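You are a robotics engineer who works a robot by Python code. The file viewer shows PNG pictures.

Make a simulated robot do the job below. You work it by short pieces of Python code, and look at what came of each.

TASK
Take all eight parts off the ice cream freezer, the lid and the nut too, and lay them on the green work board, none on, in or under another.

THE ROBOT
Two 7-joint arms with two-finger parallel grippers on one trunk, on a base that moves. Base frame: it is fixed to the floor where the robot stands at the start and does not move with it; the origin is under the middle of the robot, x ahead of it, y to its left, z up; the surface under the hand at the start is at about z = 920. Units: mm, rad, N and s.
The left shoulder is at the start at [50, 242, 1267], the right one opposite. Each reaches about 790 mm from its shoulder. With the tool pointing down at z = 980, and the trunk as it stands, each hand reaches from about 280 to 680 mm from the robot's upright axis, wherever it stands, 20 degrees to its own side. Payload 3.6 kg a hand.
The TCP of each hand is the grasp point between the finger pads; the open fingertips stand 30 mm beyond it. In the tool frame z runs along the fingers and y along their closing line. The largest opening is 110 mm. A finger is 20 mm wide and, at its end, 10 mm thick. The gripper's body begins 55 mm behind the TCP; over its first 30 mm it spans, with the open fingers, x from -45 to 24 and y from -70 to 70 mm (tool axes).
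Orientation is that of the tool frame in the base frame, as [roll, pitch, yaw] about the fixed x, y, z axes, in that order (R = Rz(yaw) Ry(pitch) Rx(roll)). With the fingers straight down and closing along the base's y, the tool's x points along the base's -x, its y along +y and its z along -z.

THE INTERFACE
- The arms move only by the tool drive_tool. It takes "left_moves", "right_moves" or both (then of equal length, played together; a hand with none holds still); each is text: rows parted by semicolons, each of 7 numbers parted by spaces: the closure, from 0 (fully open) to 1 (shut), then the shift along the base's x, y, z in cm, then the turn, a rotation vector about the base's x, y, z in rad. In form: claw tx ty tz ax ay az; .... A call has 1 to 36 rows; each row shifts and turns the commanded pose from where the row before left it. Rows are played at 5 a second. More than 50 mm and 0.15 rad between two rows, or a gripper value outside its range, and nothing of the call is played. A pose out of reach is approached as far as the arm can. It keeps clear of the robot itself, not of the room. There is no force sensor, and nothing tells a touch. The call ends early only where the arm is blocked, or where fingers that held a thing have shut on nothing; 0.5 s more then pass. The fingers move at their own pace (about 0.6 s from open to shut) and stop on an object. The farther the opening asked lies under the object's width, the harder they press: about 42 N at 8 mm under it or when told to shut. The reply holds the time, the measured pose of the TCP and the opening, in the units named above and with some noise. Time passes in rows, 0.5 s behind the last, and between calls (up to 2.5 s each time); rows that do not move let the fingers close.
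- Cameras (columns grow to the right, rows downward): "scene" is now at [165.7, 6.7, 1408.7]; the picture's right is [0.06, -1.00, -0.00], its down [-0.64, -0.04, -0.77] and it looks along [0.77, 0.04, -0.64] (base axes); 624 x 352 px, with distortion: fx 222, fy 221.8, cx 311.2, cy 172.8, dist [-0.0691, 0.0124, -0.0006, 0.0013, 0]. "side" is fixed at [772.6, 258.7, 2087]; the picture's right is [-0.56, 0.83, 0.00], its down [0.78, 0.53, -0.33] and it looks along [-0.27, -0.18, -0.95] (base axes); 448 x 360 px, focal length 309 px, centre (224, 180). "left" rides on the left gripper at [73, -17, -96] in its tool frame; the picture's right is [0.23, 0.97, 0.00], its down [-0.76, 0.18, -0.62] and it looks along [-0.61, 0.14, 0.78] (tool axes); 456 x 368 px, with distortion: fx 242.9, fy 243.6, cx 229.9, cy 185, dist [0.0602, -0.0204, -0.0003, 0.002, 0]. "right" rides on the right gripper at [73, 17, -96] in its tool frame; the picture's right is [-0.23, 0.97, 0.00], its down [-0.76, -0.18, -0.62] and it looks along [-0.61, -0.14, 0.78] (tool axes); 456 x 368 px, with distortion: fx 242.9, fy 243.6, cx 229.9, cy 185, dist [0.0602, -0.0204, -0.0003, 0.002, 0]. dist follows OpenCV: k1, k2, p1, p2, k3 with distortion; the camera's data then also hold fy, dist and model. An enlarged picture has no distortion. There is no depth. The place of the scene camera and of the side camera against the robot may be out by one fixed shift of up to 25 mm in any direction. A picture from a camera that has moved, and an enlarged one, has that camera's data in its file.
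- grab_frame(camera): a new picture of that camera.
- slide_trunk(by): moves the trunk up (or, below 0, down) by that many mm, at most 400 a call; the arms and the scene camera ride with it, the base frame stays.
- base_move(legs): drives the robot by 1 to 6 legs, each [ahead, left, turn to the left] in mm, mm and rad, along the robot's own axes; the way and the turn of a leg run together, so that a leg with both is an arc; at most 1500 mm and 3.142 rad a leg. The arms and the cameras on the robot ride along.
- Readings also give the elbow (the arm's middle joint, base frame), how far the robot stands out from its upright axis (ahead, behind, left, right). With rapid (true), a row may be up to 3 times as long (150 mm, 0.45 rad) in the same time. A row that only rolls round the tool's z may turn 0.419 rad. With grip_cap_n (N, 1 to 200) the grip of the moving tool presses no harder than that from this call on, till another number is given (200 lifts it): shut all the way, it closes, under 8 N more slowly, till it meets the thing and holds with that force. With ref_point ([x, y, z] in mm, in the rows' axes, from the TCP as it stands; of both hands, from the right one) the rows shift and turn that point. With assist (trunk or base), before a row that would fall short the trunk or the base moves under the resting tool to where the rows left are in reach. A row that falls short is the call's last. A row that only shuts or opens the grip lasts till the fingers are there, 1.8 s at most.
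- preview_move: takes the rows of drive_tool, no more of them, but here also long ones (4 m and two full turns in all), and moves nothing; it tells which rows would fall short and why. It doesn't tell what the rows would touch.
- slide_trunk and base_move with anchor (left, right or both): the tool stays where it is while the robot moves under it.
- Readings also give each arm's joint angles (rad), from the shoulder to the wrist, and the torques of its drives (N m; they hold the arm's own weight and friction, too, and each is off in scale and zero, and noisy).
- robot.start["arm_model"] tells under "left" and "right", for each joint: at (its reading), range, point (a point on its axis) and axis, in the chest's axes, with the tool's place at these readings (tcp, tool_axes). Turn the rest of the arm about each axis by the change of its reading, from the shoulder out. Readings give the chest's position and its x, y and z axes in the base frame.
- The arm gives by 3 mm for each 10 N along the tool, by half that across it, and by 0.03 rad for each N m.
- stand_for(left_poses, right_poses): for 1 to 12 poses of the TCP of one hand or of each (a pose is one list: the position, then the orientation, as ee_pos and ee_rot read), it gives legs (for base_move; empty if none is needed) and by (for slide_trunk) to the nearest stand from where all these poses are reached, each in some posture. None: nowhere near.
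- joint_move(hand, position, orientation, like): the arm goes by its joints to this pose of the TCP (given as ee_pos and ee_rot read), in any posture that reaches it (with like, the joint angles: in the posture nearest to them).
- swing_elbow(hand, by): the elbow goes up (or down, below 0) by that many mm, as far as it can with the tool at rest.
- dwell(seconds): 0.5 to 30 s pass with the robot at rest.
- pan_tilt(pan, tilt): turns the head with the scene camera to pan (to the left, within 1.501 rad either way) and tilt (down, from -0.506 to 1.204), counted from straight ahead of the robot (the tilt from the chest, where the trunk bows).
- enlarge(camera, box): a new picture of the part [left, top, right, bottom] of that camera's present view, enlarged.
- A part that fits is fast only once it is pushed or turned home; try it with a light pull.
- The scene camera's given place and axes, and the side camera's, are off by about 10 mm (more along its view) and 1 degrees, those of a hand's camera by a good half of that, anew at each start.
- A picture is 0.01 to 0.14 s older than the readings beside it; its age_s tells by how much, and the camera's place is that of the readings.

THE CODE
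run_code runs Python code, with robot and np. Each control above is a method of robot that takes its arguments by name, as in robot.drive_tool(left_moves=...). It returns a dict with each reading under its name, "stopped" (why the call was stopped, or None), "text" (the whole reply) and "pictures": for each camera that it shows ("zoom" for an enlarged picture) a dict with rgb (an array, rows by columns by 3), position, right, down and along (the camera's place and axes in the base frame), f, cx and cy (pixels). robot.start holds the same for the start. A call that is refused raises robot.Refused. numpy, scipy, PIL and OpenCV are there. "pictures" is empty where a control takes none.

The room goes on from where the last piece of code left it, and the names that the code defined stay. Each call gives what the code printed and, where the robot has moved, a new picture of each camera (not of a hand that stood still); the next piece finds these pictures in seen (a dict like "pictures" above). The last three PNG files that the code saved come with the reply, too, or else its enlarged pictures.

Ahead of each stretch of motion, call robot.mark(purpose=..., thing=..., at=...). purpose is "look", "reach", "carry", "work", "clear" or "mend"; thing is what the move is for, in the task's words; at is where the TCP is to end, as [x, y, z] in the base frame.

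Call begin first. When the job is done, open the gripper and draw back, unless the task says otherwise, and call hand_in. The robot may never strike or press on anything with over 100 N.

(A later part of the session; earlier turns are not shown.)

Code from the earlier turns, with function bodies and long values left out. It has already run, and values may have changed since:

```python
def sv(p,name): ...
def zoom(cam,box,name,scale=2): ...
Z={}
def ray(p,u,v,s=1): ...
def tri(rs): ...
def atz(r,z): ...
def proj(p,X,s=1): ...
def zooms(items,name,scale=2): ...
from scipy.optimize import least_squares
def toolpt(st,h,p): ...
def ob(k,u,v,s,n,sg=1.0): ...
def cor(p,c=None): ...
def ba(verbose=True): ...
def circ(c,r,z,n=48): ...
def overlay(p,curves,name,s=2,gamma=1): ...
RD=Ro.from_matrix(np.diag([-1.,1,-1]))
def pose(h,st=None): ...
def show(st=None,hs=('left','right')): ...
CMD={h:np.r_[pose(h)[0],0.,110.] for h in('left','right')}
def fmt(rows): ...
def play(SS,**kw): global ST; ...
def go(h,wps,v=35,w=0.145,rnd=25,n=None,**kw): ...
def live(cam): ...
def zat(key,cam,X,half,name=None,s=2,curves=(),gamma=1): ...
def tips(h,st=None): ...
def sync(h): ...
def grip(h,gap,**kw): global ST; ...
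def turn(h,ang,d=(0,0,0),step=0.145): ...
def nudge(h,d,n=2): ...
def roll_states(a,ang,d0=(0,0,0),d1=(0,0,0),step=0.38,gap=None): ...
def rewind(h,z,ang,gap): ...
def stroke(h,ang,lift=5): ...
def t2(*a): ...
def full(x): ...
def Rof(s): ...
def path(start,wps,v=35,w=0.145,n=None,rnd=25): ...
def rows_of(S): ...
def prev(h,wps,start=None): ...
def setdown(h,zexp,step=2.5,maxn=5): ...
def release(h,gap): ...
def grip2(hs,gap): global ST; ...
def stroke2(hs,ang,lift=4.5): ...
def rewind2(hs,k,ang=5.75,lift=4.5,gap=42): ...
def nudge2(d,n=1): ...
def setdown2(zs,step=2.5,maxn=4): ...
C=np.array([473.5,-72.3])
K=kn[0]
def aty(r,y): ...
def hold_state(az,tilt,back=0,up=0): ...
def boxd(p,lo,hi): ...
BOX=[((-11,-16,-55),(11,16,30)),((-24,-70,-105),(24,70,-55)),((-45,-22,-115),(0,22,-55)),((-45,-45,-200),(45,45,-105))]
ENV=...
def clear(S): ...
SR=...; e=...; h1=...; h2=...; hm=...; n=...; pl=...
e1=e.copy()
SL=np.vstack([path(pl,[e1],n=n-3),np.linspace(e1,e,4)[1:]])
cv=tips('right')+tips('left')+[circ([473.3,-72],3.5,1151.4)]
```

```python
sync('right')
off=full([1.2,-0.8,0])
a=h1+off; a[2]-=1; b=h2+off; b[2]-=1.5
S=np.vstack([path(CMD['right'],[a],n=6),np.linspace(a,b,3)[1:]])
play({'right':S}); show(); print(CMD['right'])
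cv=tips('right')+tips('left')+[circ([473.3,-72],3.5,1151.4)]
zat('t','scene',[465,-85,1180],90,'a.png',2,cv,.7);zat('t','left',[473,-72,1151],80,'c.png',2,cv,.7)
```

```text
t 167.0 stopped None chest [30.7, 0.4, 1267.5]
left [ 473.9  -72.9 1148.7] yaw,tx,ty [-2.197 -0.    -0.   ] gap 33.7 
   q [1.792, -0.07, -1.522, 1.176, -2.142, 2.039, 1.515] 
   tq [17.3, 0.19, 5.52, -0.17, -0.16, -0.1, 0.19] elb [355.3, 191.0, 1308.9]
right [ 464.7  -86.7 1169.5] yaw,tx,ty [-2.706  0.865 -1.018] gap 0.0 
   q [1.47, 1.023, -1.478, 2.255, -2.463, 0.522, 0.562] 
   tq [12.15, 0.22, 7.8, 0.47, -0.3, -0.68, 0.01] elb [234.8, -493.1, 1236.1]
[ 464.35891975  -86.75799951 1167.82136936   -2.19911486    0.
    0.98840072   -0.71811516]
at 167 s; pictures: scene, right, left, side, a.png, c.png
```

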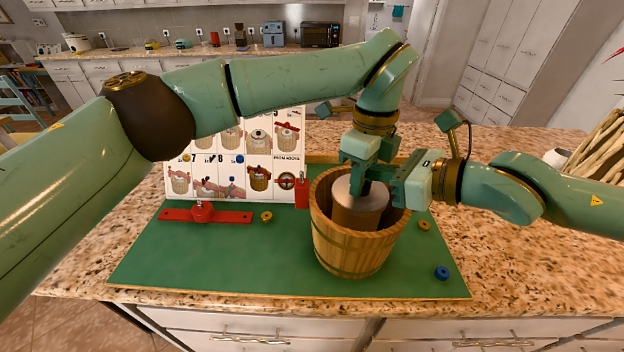

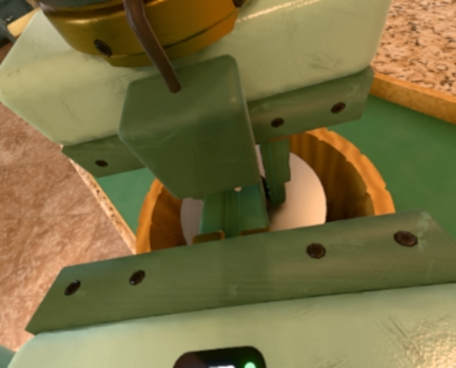

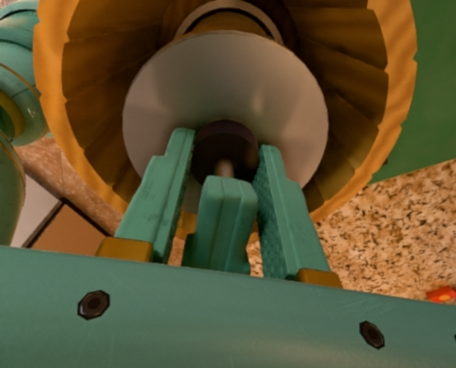

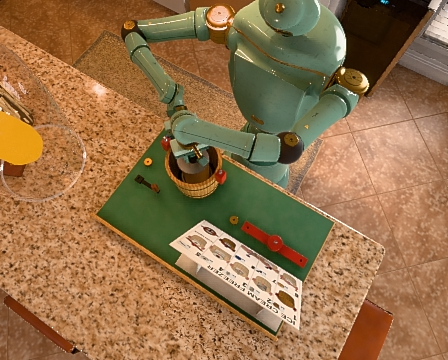

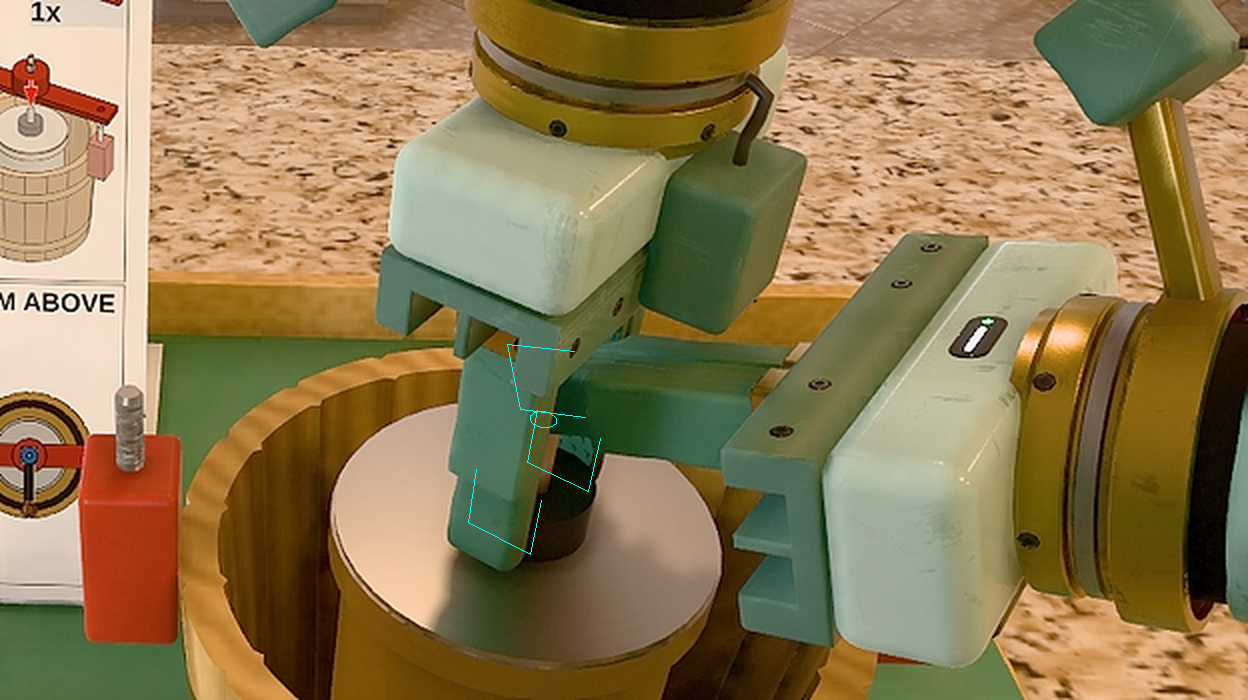

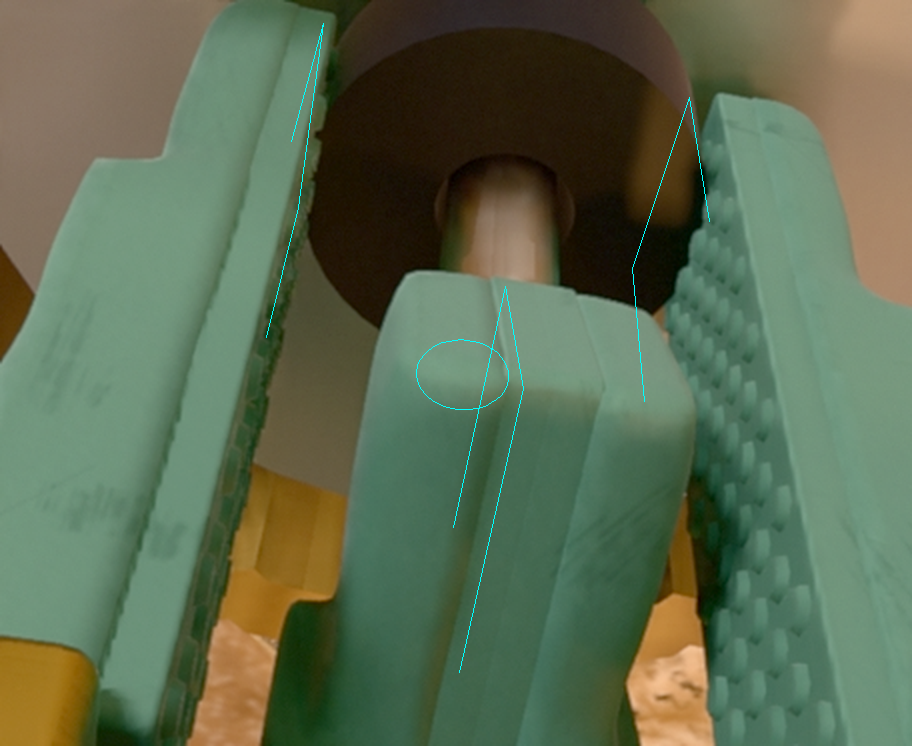

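```python
robot.mark(purpose='work',thing='lid',at=[473.9,-72.9,1162])
nudge2({'left':(0,0,8),'right':(0,0,-2)},4); show()
def look_lid():
    cv=[circ(K,55,K[2]-16),circ([473.3,-72],3.5,1151.4)]
    zat('t','scene',[465,-85,1140],90,'a.png',2,cv,.7);zat('t','left',[473,-72,1151],80,'c.png',2,cv[1:],.7);zat('t','side',[473,-72,1100],38,'b.png',2,cv,.7)
look_lid()
```

```text
t 168.1 stopped None chest [30.9, 0.5, 1267.4]
left [ 474.1  -71.7 1154.9] yaw,tx,ty [-2.197  0.001  0.001] gap 33.7 
   q [1.808, -0.072, -1.52, 1.166, -2.135, 2.051, 1.503] 
   tq [18.2, 0.2, 5.73, -0.62, -0.15, -0.1, 0.09] elb [355.4, 189.8, 1314.2]
right [ 464.4  -86.8 1169.1] yaw,tx,ty [-2.711  0.866 -1.025] gap 0.0 
   q [1.463, 1.025, -1.473, 2.257, -2.471, 0.52, 0.565] 
   tq [9.33, 1.09, 5.76, 0.67, -0.15, -0.23, 0.09] elb [234.0, -491.4, 1233.6]
at 168 s; pictures: scene, left, side, a.png, c.png, b.png
```

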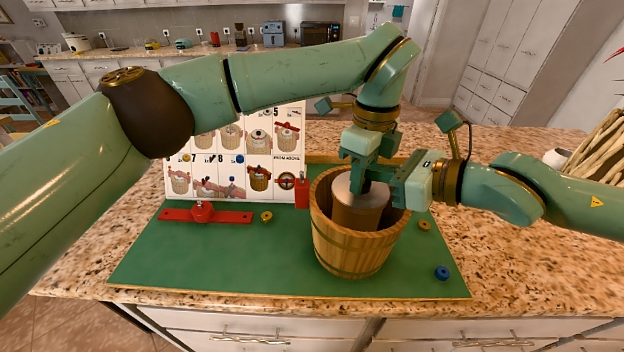

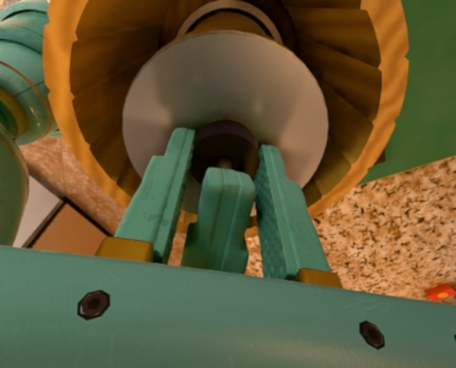

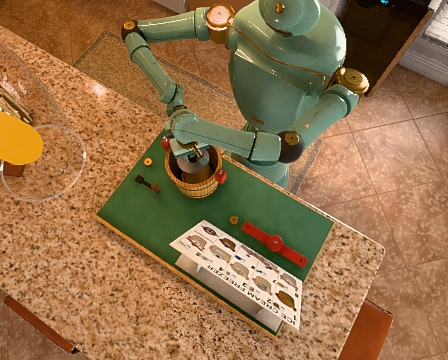

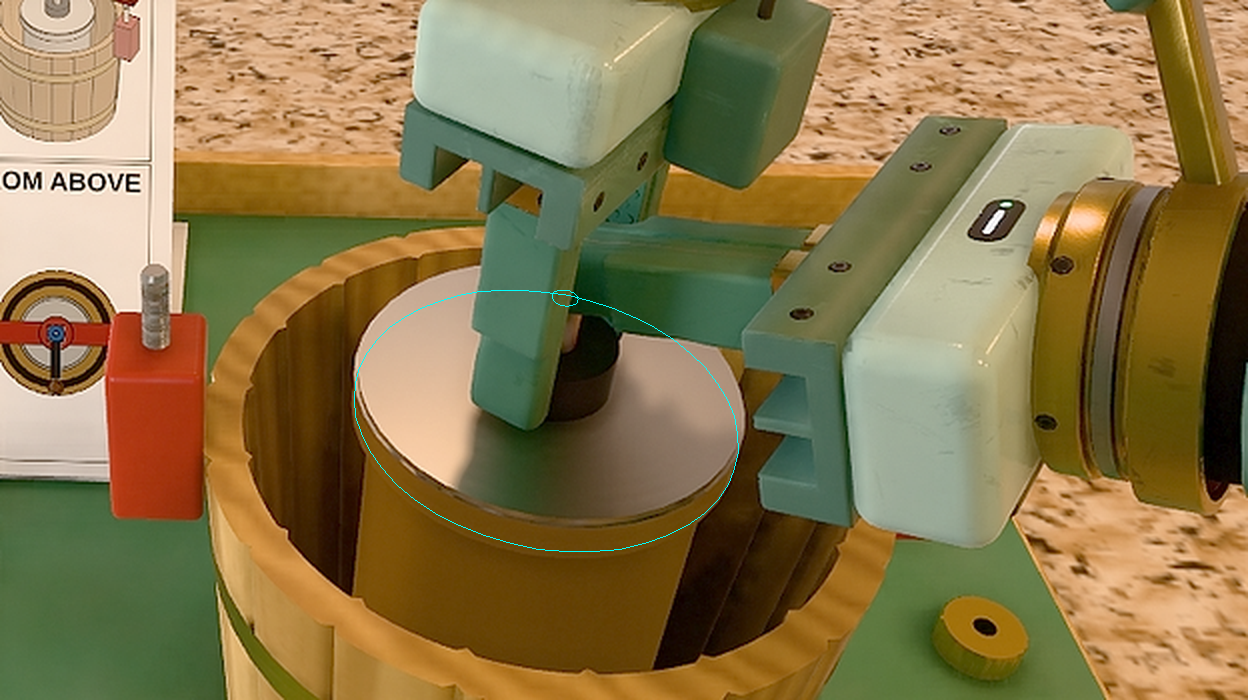

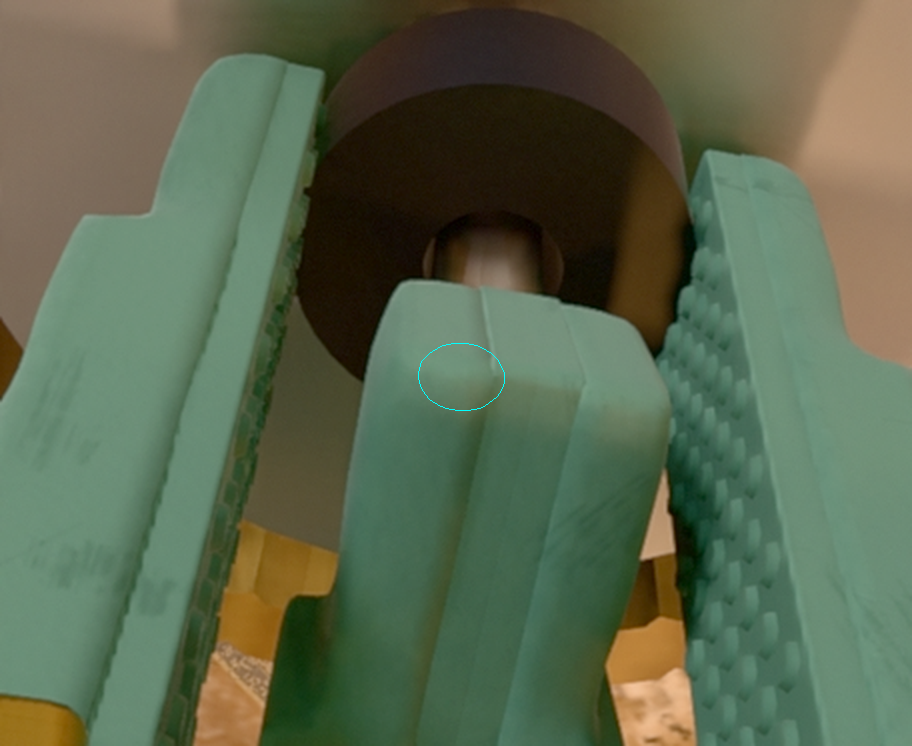

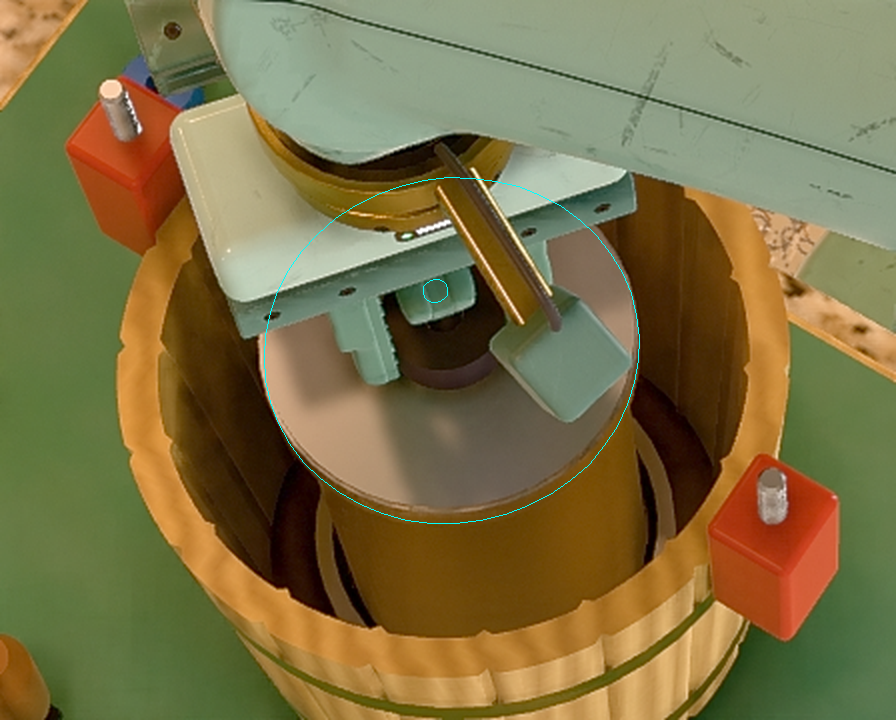

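```python
nudge2({'left':(0,0,5)},2); show(hs=['left'])
robot.mark(purpose='clear',thing="dasher's shaft",at=[480,-320,1230])
a=CMD['right'].copy(); b=a.copy(); b[2]+=8
park=full([480,-320,1230,-1.9,0,0.25,-0.18])
SR=np.vstack([[a],path(b,[hm+full([0,-3,5]),park],rnd=35,w=.13,v=30)])
print(clear(SR)); print([round(float(np.linalg.norm((s[:3]+(Rof(s)*RD).apply([10,0,30]))[:2]-C)),0) for s in SR])
t=robot.preview_move(right_moves=fmt(rows_of(SR)))['text']; print(t); assert 'every' in t
play({'right':SR}); show(); look_lid()
```

```text
t 168.8 stopped None chest [31.0, 0.5, 1267.4]
left [ 474.3  -72.9 1160.4] yaw,tx,ty [-2.197  0.001  0.001] gap 33.7 
   q [1.819, -0.073, -1.52, 1.161, -2.129, 2.058, 1.496] 
   tq [18.03, 0.3, 5.68, -0.47, -0.09, 0.0, 0.11] elb [356.6, 191.0, 1318.7]
[6.6, 14.1, 18.2, 32.5, 57.1, 63.6, 54.3, 48.9, 51.6, 59.9, 68.5, 80.8, 97.8, 110.9, 117.7]
[15.0, 15.0, 5.0, 13.0, 36.0, 59.0, 83.0, 102.0, 121.0, 142.0, 164.0, 186.0, 209.0, 224.0, 232.0]
every row is in reach
t 172.1 stopped None chest [31.2, 0.3, 1267.5]
left [ 474.2  -73.4 1160.2] yaw,tx,ty [-2.197  0.001  0.001] gap 33.7 
   q [1.819, -0.075, -1.52, 1.161, -2.129, 2.058, 1.497] 
   tq [17.88, 0.8, 5.45, -0.62, -0.07, -0.03, 0.08] elb [356.6, 191.0, 1318.7]
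right [ 480.7 -319.1 1231. ] yaw,tx,ty [-1.925  0.255 -0.186] gap 0.0 
   q [2.129, 1.094, -1.73, 1.7, -1.791, 1.822, -1.189] 
   tq [12.81, -4.14, 7.18, -1.46, -0.1, -0.27, 0.06] elb [202.9, -508.4, 1340.2]
at 172 s; pictures: scene, right, left, side, a.png, c.png, b.png
```

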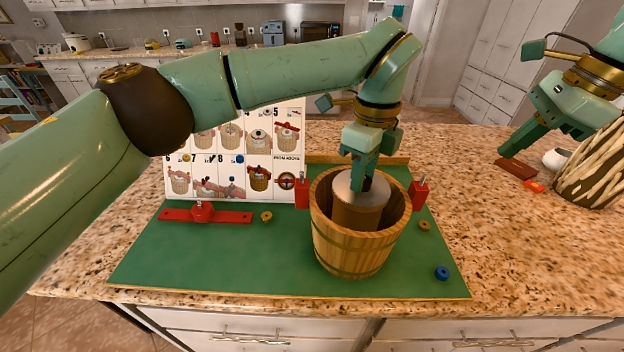

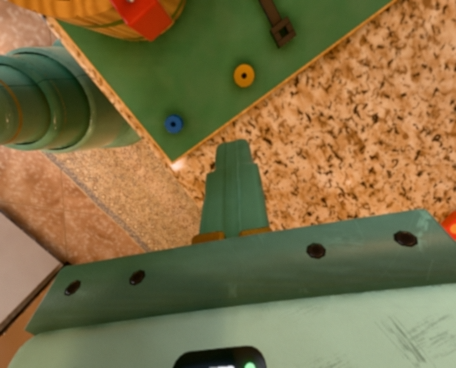

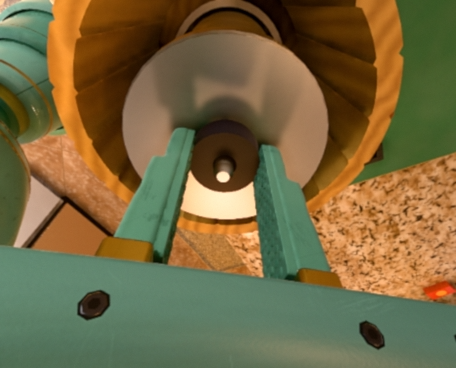

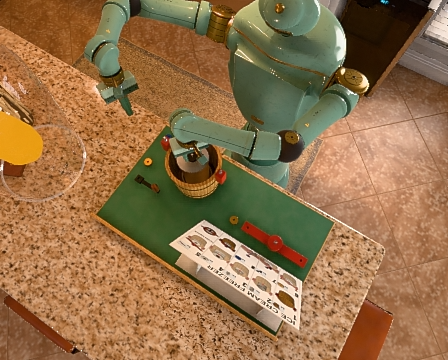

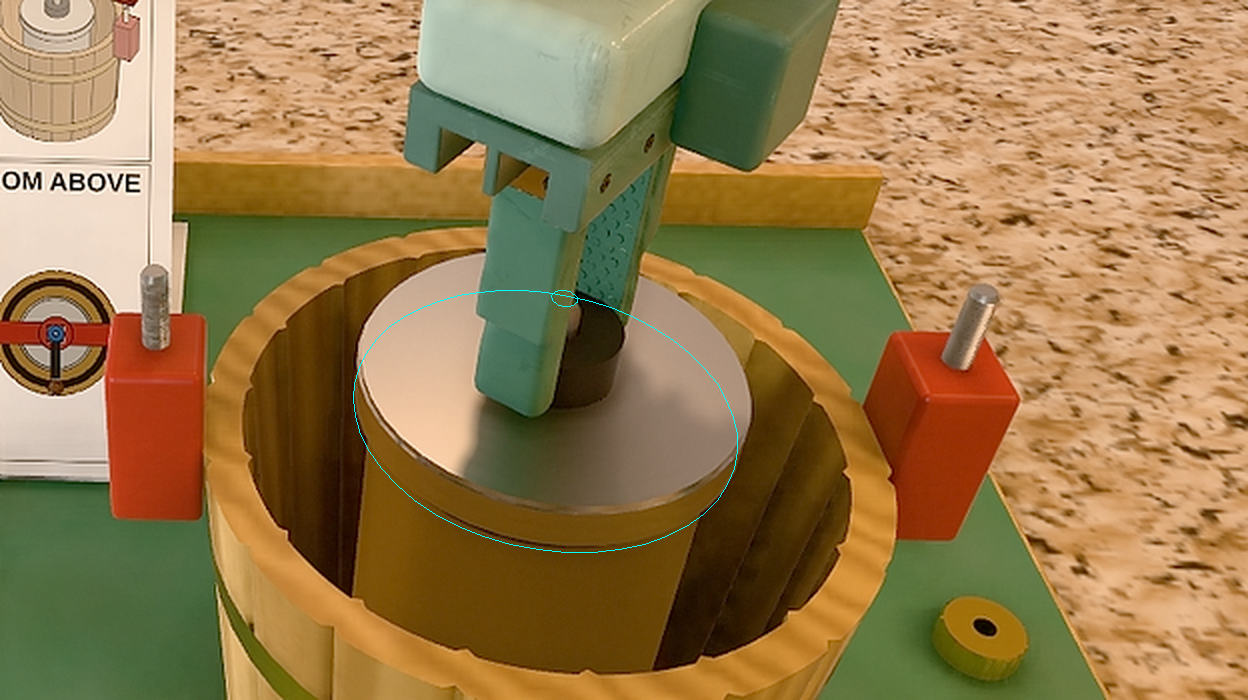

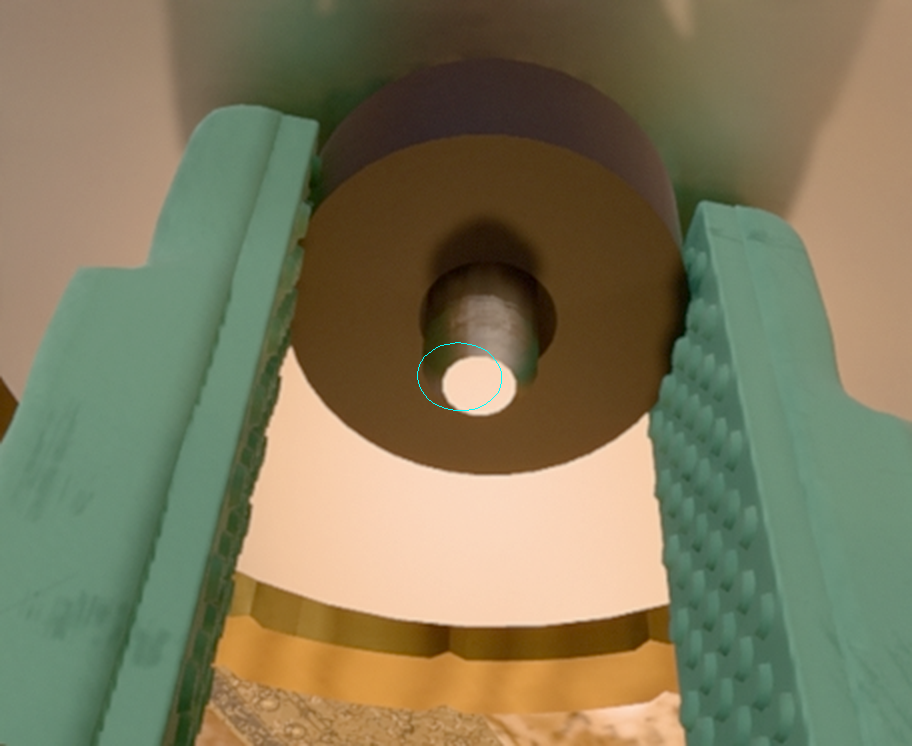

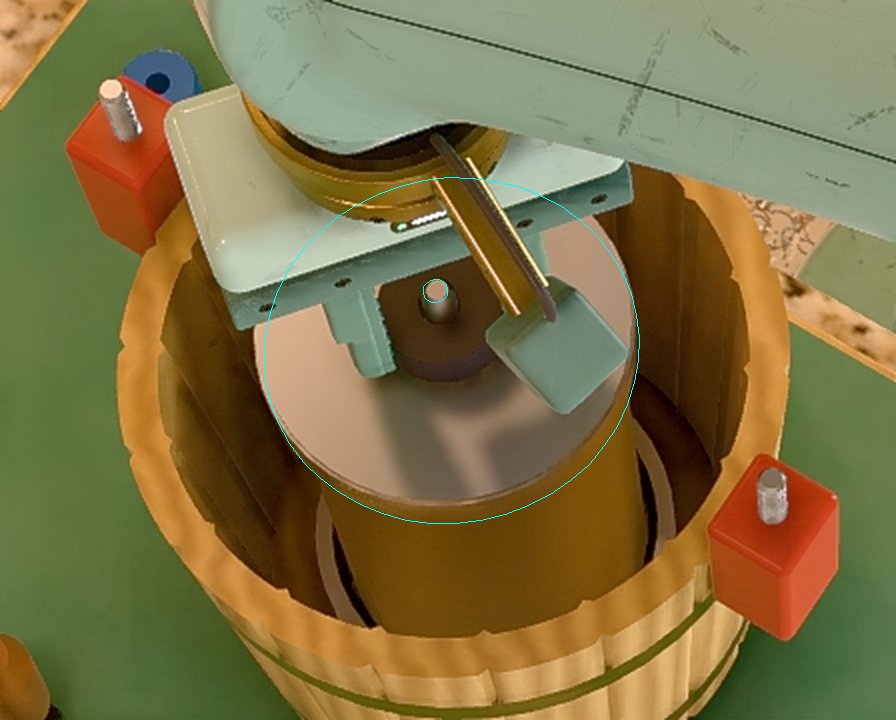

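```python
sync('left'); p=CMD['left'].copy()
robot.mark(purpose='carry',thing='lid',at=[412,385,982])
S1_=np.array([p+full([-0.2*i,0.2*i,dz]) for i,dz in enumerate((0,6,16,29))])
S=np.vstack([S1_,path(S1_[-1],[[*S1_[-1][:2],1245,p[3],0],[412,385,1215,4.7,0],[412,385,994,4.75,0]],v=36,rnd=[22,70])[1:]])
print(S[:8,:3].round())
t=robot.preview_move(left_moves=fmt(rows_of(S)))['text']; print(t); assert 'every' in t
play({'left':S}); show(hs=['left'])
setdown2({'left':980})
zat('s14','scene',[473,-72,1100],60,'a.png',2.5,[],.6); zat('d14','side',[473,-72,1100],38,'b.png',2.5,[],.6)
```

```text
[[ 474.  -73. 1160.]
 [ 474.  -73. 1166.]
 [ 474.  -73. 1176.]
 [ 474.  -73. 1189.]
 [ 474.  -73. 1203.]
 [ 473.  -72. 1231.]
 [ 470.  -43. 1243.]
 [ 465.   -8. 1241.]]
every row is in reach
t 177.5 stopped None chest [31.5, -0.6, 1268.0]
left [410.9 385.7 992.7] yaw,tx,ty [-1.539  0.005  0.003] gap 33.7 
   q [1.482, 1.271, -1.63, 1.901, -2.192, 1.649, 1.751] 
   tq [11.81, 1.45, 6.56, 0.97, -0.15, -0.04, 0.09] elb [169.0, 530.8, 1242.6]
left [411.  385.8 982.3] 980.0 [11.67, 1.78, 6.33, 0.84, -0.17, -0.07, 0.09]
left [410.9 386.3 981.8] 977.5 [10.89, 1.26, 5.97, 0.73, -0.21, -0.12, 0.15]
at 179 s; pictures: scene, left, side, a.png, b.png
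```

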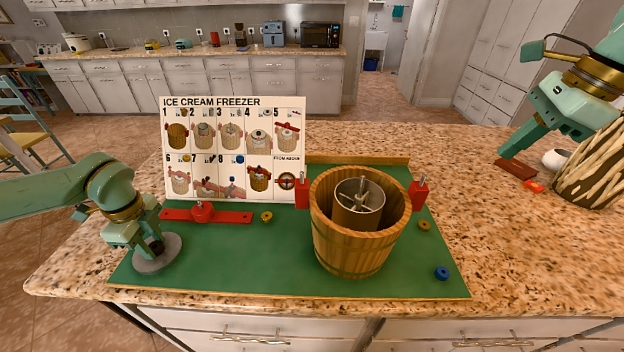

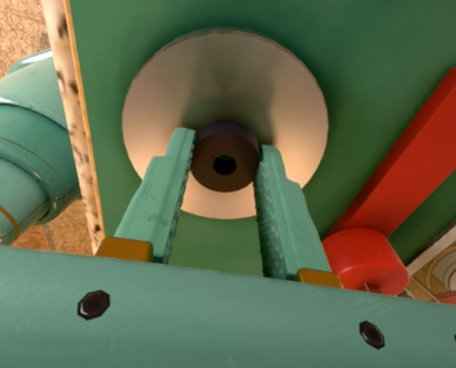

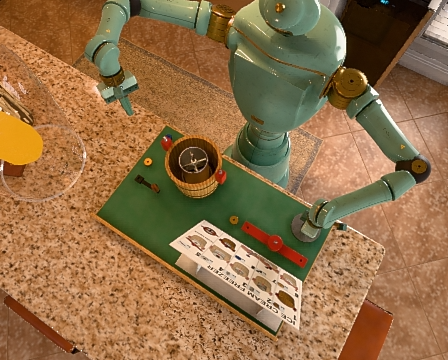

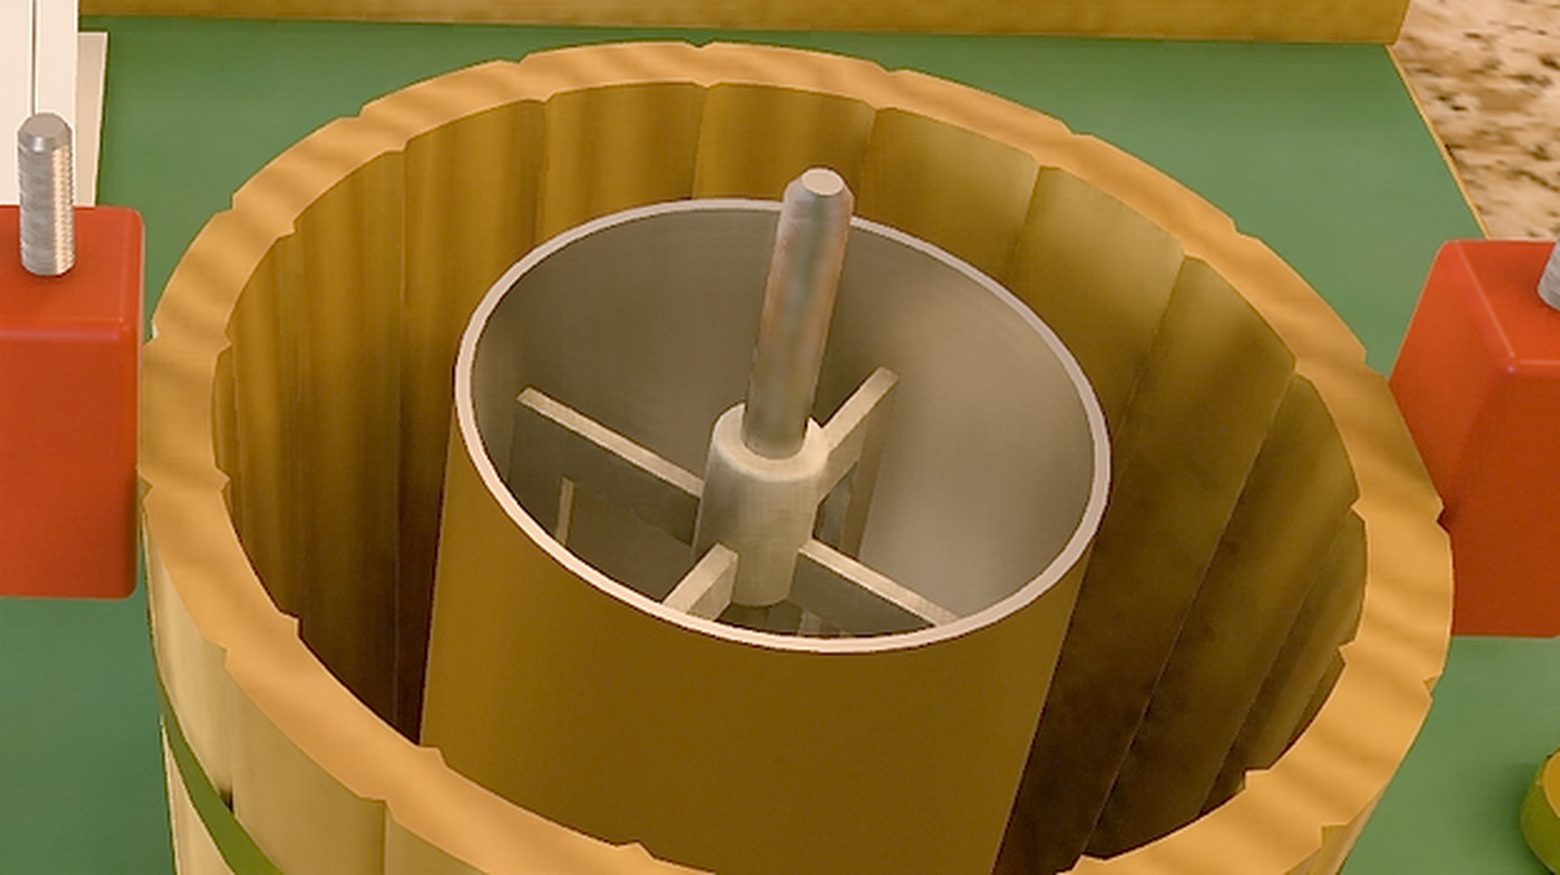

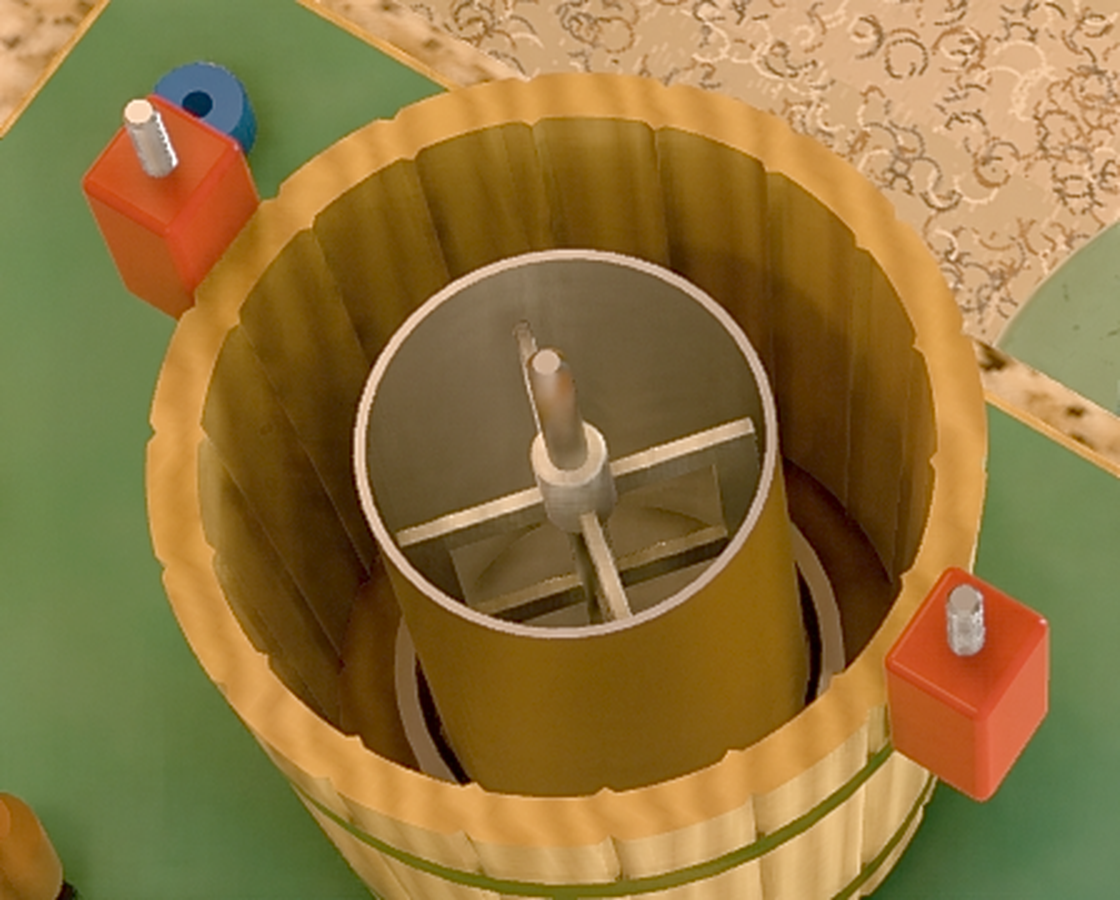

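```python
sh=t2(('s14',822,181,2.5),('d14',546,362,2.5)); co=t2(('s14',772,440,2.5),('d14',568,455,2.5)); va=t2(('s14',886,373,2.5),('d14',399,538,2.5)); print(sh,co,va)
def fitcirc(obs,x0):
    def f(x):
        r=[]
        for k,u,v,s in obs:
            o,d=ray(cor(Z[k]),u,v,s); X=o+d*(x[2]-o[2])/d[2]; r.append(np.linalg.norm(X[:2]-x[:2])-x[3])
        return r
    so=least_squares(f,x0); return so.x.round(1),np.round(so.fun,1)
can=fitcirc([('s14',455,385,2.5),('s14',1111,465,2.5),('s14',715,198,2.5),('s14',835,653,2.5),('d14',354,440,2.5),('d14',778,435,2.5),('d14',572,249,2.5),('d14',560,638,2.5)],[473,-72,1105,51]); print(can)
robot.mark(purpose='clear',thing='lid',at=[411,386,982])
release('left',52)
prev('left',[[411,386,1040,4.75,52],[420,340,1225,4.75,40],[473.5,-72,1222,4.75,34],[473.5,-72,1142,4.75,34],[473.5,-72,1385,4.75,34],[420,262,1375,4.75,34],[420,262,1120,4.75,34]])
```

```text
(array([ 472.7,  -71.8, 1151.3]), [0.2, 0.2]) (array([ 473.3,  -71.9, 1098.6]), [0.1, 0.1]) (array([ 508.6,  -97.8, 1081.6]), [0.6, 0.6])
(array([ 472.8,  -71.8, 1106.6,   49.9]), array([ 0.1, -0.3,  0.3,  0.4,  0.2, -0.1, -0.2, -0.3]))
left hand would fall short: row 5 (row 5: joint 2 at its end (1 is at the shoulder); short by 13.0 mm and 0.0 rad; another posture of the arm reaches the last pose; with assist the robot looks for a place from which the rows are in reach)
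at 180 s; pictures: scene, left, side
```

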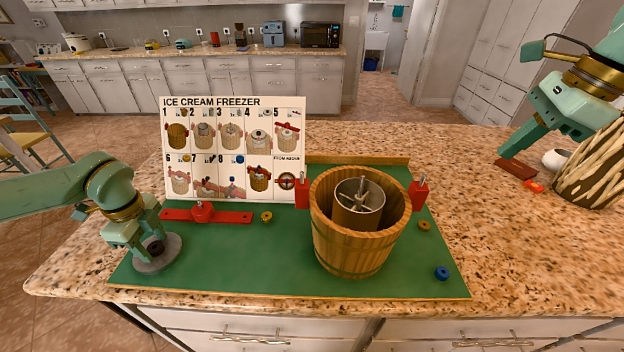

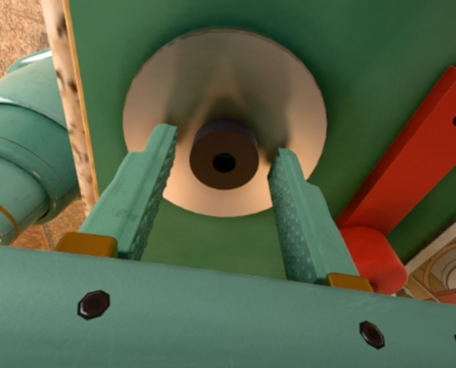

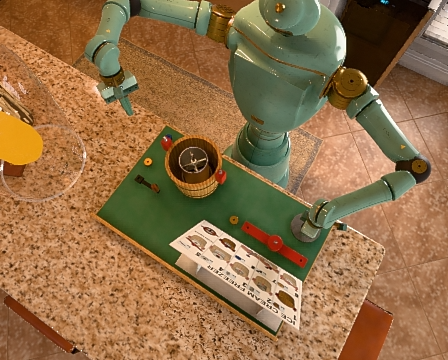

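```python
W1=[[411,386,1030,4.75,52],[420,350,1222,4.75,40],[473.5,-72,1220,4.75,34],[473.5,-72,1160,4.75,34]]
W2=[[473.5,-72,1134,4.75,0],[473.5,-72,1340,4.75,0],[402,15,1368,4.75,0],[420,255,1340,4.75,0],[420,255,1115,4.75,0]]
prev('left',W1+W2)
robot.mark(purpose='reach',thing='dasher',at=[473.5,-72,1135])
go('left',W1,v=36,rnd=[15,70,25]); show(hs=['left'])
sync('left'); assert np.linalg.norm(CMD['left'][:2]-[473.5,-72])<6
go('left',[[473.4,-72,1135,4.75,34]],v=16); grip('left',0); show(hs=['left'])
zat('t','scene',[473,-72,1130],70,'a.png',2,[],.7);zat('t','left',[473,-72,1125],130,'c.png',2,[],.7)
```

```text
every row is in reach
t 184.8 stopped None chest [30.4, 0.1, 1269.0]
left [ 471.2  -72.7 1160. ] yaw,tx,ty [-1.537  0.002  0.002] gap 33.6 
   q [1.782, -0.07, -1.471, 1.178, -2.211, 2.11, 2.143] 
   tq [18.02, 0.84, 5.59, -0.38, -0.08, 0.01, 0.06] elb [355.4, 190.2, 1309.7]
t 186.5 stopped None chest [30.4, 0.0, 1269.0]
left [ 474.4  -69.8 1135.2] yaw,tx,ty [-1.537  0.004  0.002] gap 9.2 
   q [1.733, -0.063, -1.485, 1.192, -2.231, 2.068, 2.166] 
   tq [17.9, -0.45, 5.66, -0.25, -0.08, -0.07, 0.11] elb [358.6, 192.9, 1293.6]
at 187 s; pictures: scene, left, side, a.png, c.png
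```

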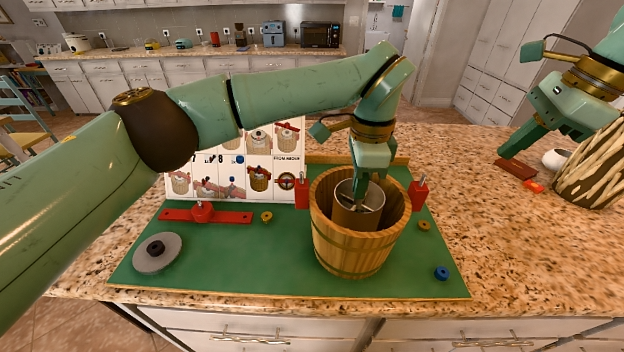

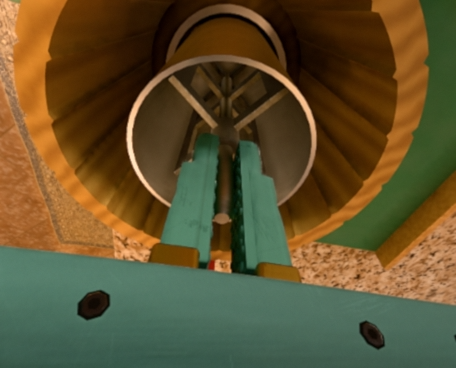

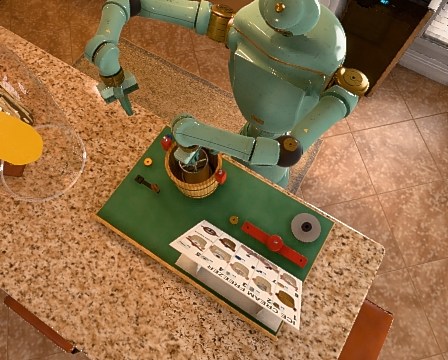

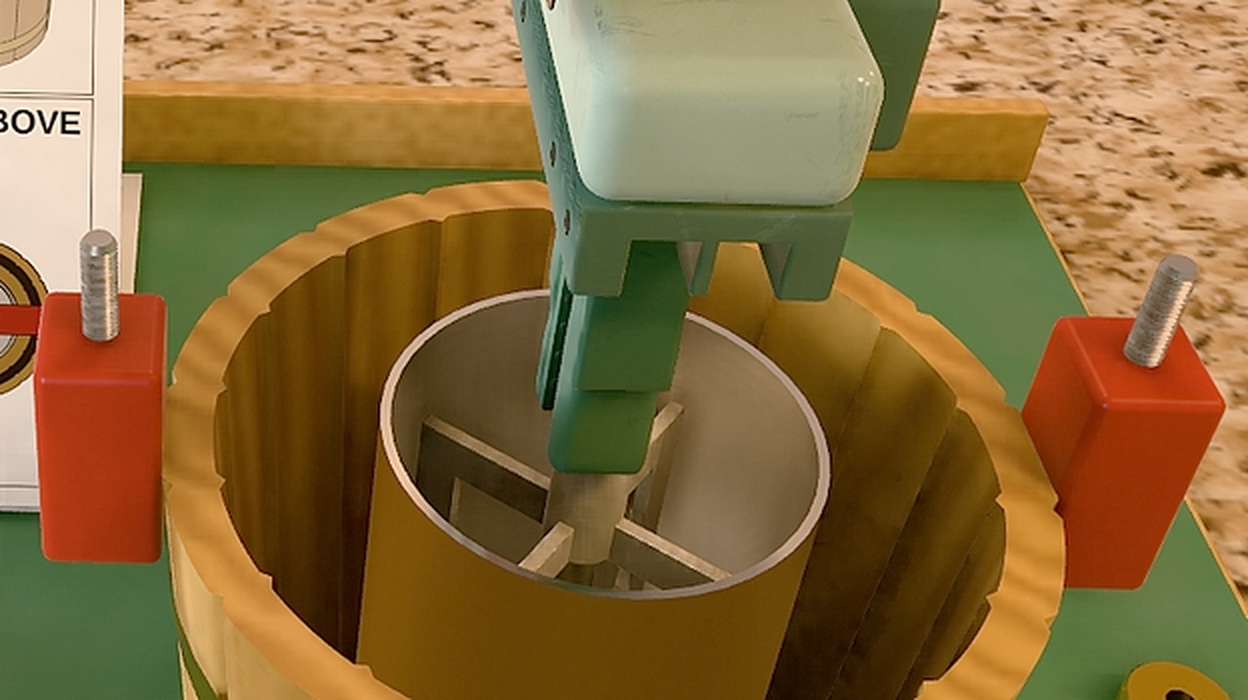

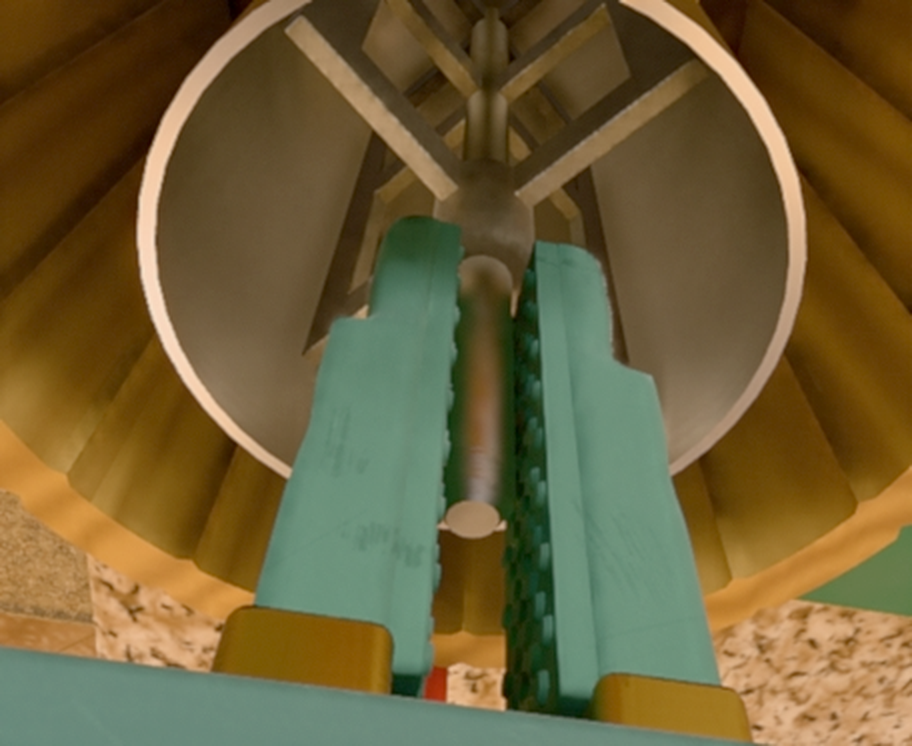

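```python
robot.mark(purpose='carry',thing='dasher',at=[420,255,1122])
nudge('left',(-0.5,0,22),3); show(hs=['left'])
cv=[circ(can[0][:2],50,can[0][2])]
zat('t','scene',[473,-72,1130],70,'a.png',2,cv,.7)
```

```text
t 187.6 stopped None chest [30.5, 0.1, 1269.0]
left [ 473.5  -70.4 1157.2] yaw,tx,ty [-1.537  0.002  0.002] gap 9.2 
   q [1.78, -0.066, -1.477, 1.18, -2.208, 2.101, 2.145] 
   tq [18.4, 0.68, 6.08, -0.36, -0.13, 0.01, 0.14] elb [355.8, 191.4, 1309.7]
at 188 s; pictures: scene, left, side, a.png
```

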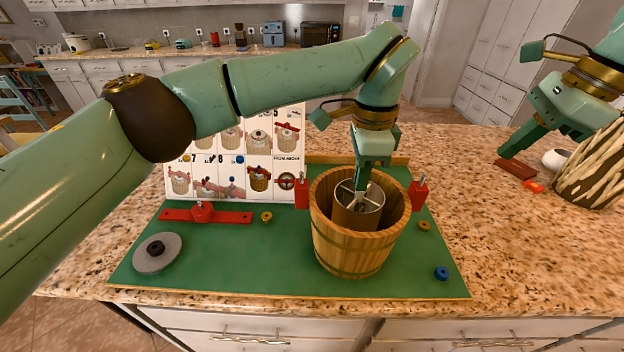

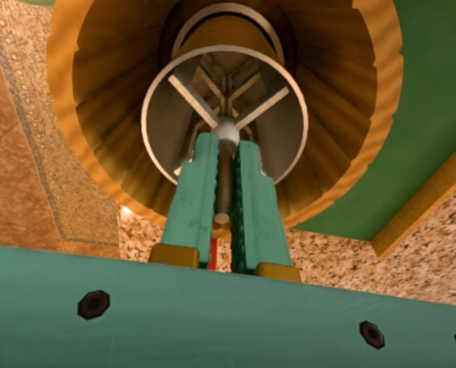

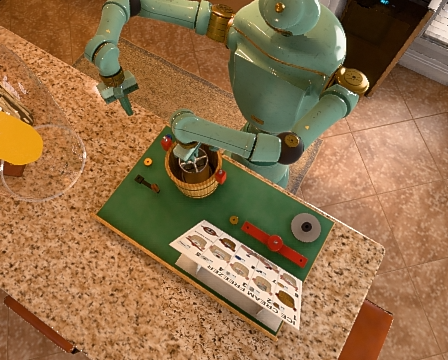

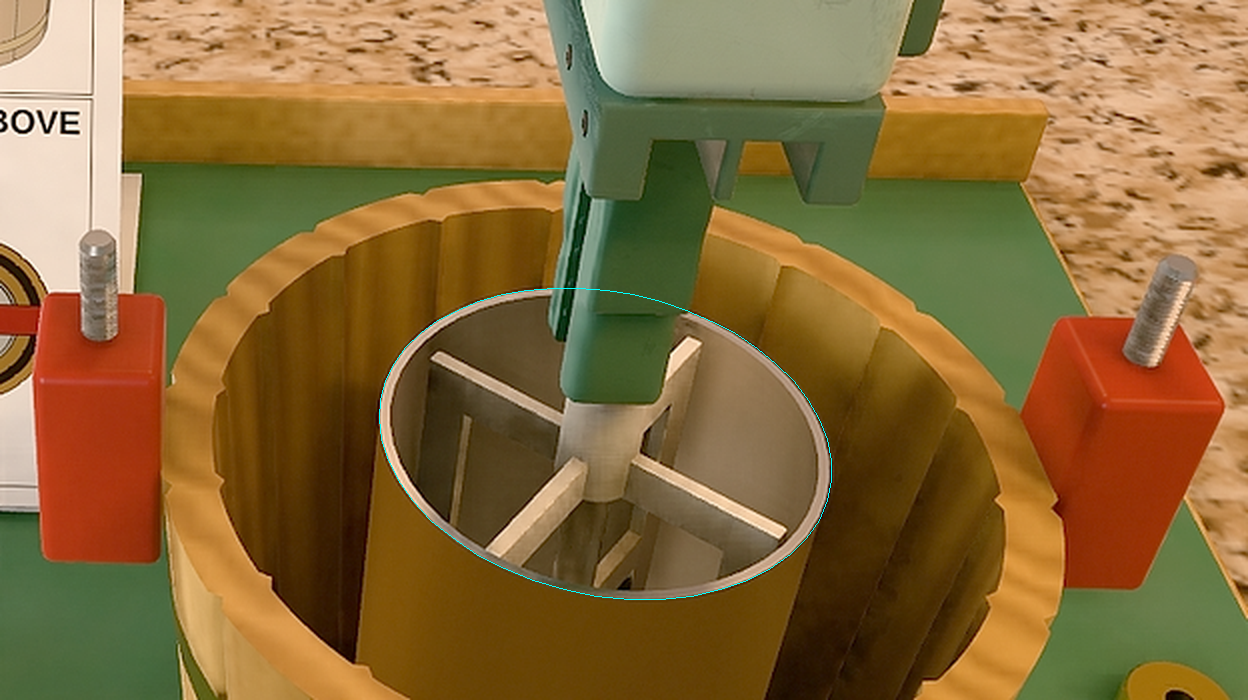

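```python
sync('left'); p=CMD['left'].copy()
S=path(p,[[p[0],p[1],1345,4.75,0],[402,15,1368,4.75,0],[420,260,1335,4.75,0],[420,260,1155,4.75,0]],v=27,rnd=[18,40,60])
print(S[6:14,:3].round())
t=robot.preview_move(left_moves=fmt(rows_of(S)))['text']; print(t); assert 'every' in t
play({'left':S}); show(hs=['left'])
zat('s15','scene',[420,260,1010],70,'a.png',2.5,[],.7); zat('d15','side',[420,260,1010],38,'b.png',2.5,[],.7);zat('l15','left',[420,260,1000],80,'c.png',2,[],.7)
```

```text
[[ 474.  -70. 1296.]
 [ 474.  -70. 1323.]
 [ 467.  -63. 1346.]
 [ 450.  -43. 1352.]
 [ 434.  -23. 1358.]
 [ 418.   -2. 1363.]
 [ 408.   23. 1365.]
 [ 405.   49. 1363.]]
every row is in reach
t 193.6 stopped None chest [30.6, 0.4, 1268.1]
left [ 418.6  260.5 1154.9] yaw,tx,ty [-1.537  0.002  0.002] gap 9.2 
   q [1.833, 0.988, -1.532, 1.986, -2.129, 2.108, 1.895] 
   tq [13.79, -0.9, 6.47, -0.65, -0.17, -0.09, 0.12] elb [243.4, 486.9, 1305.7]
at 194 s; pictures: scene, left, side, a.png, b.png, c.png
```

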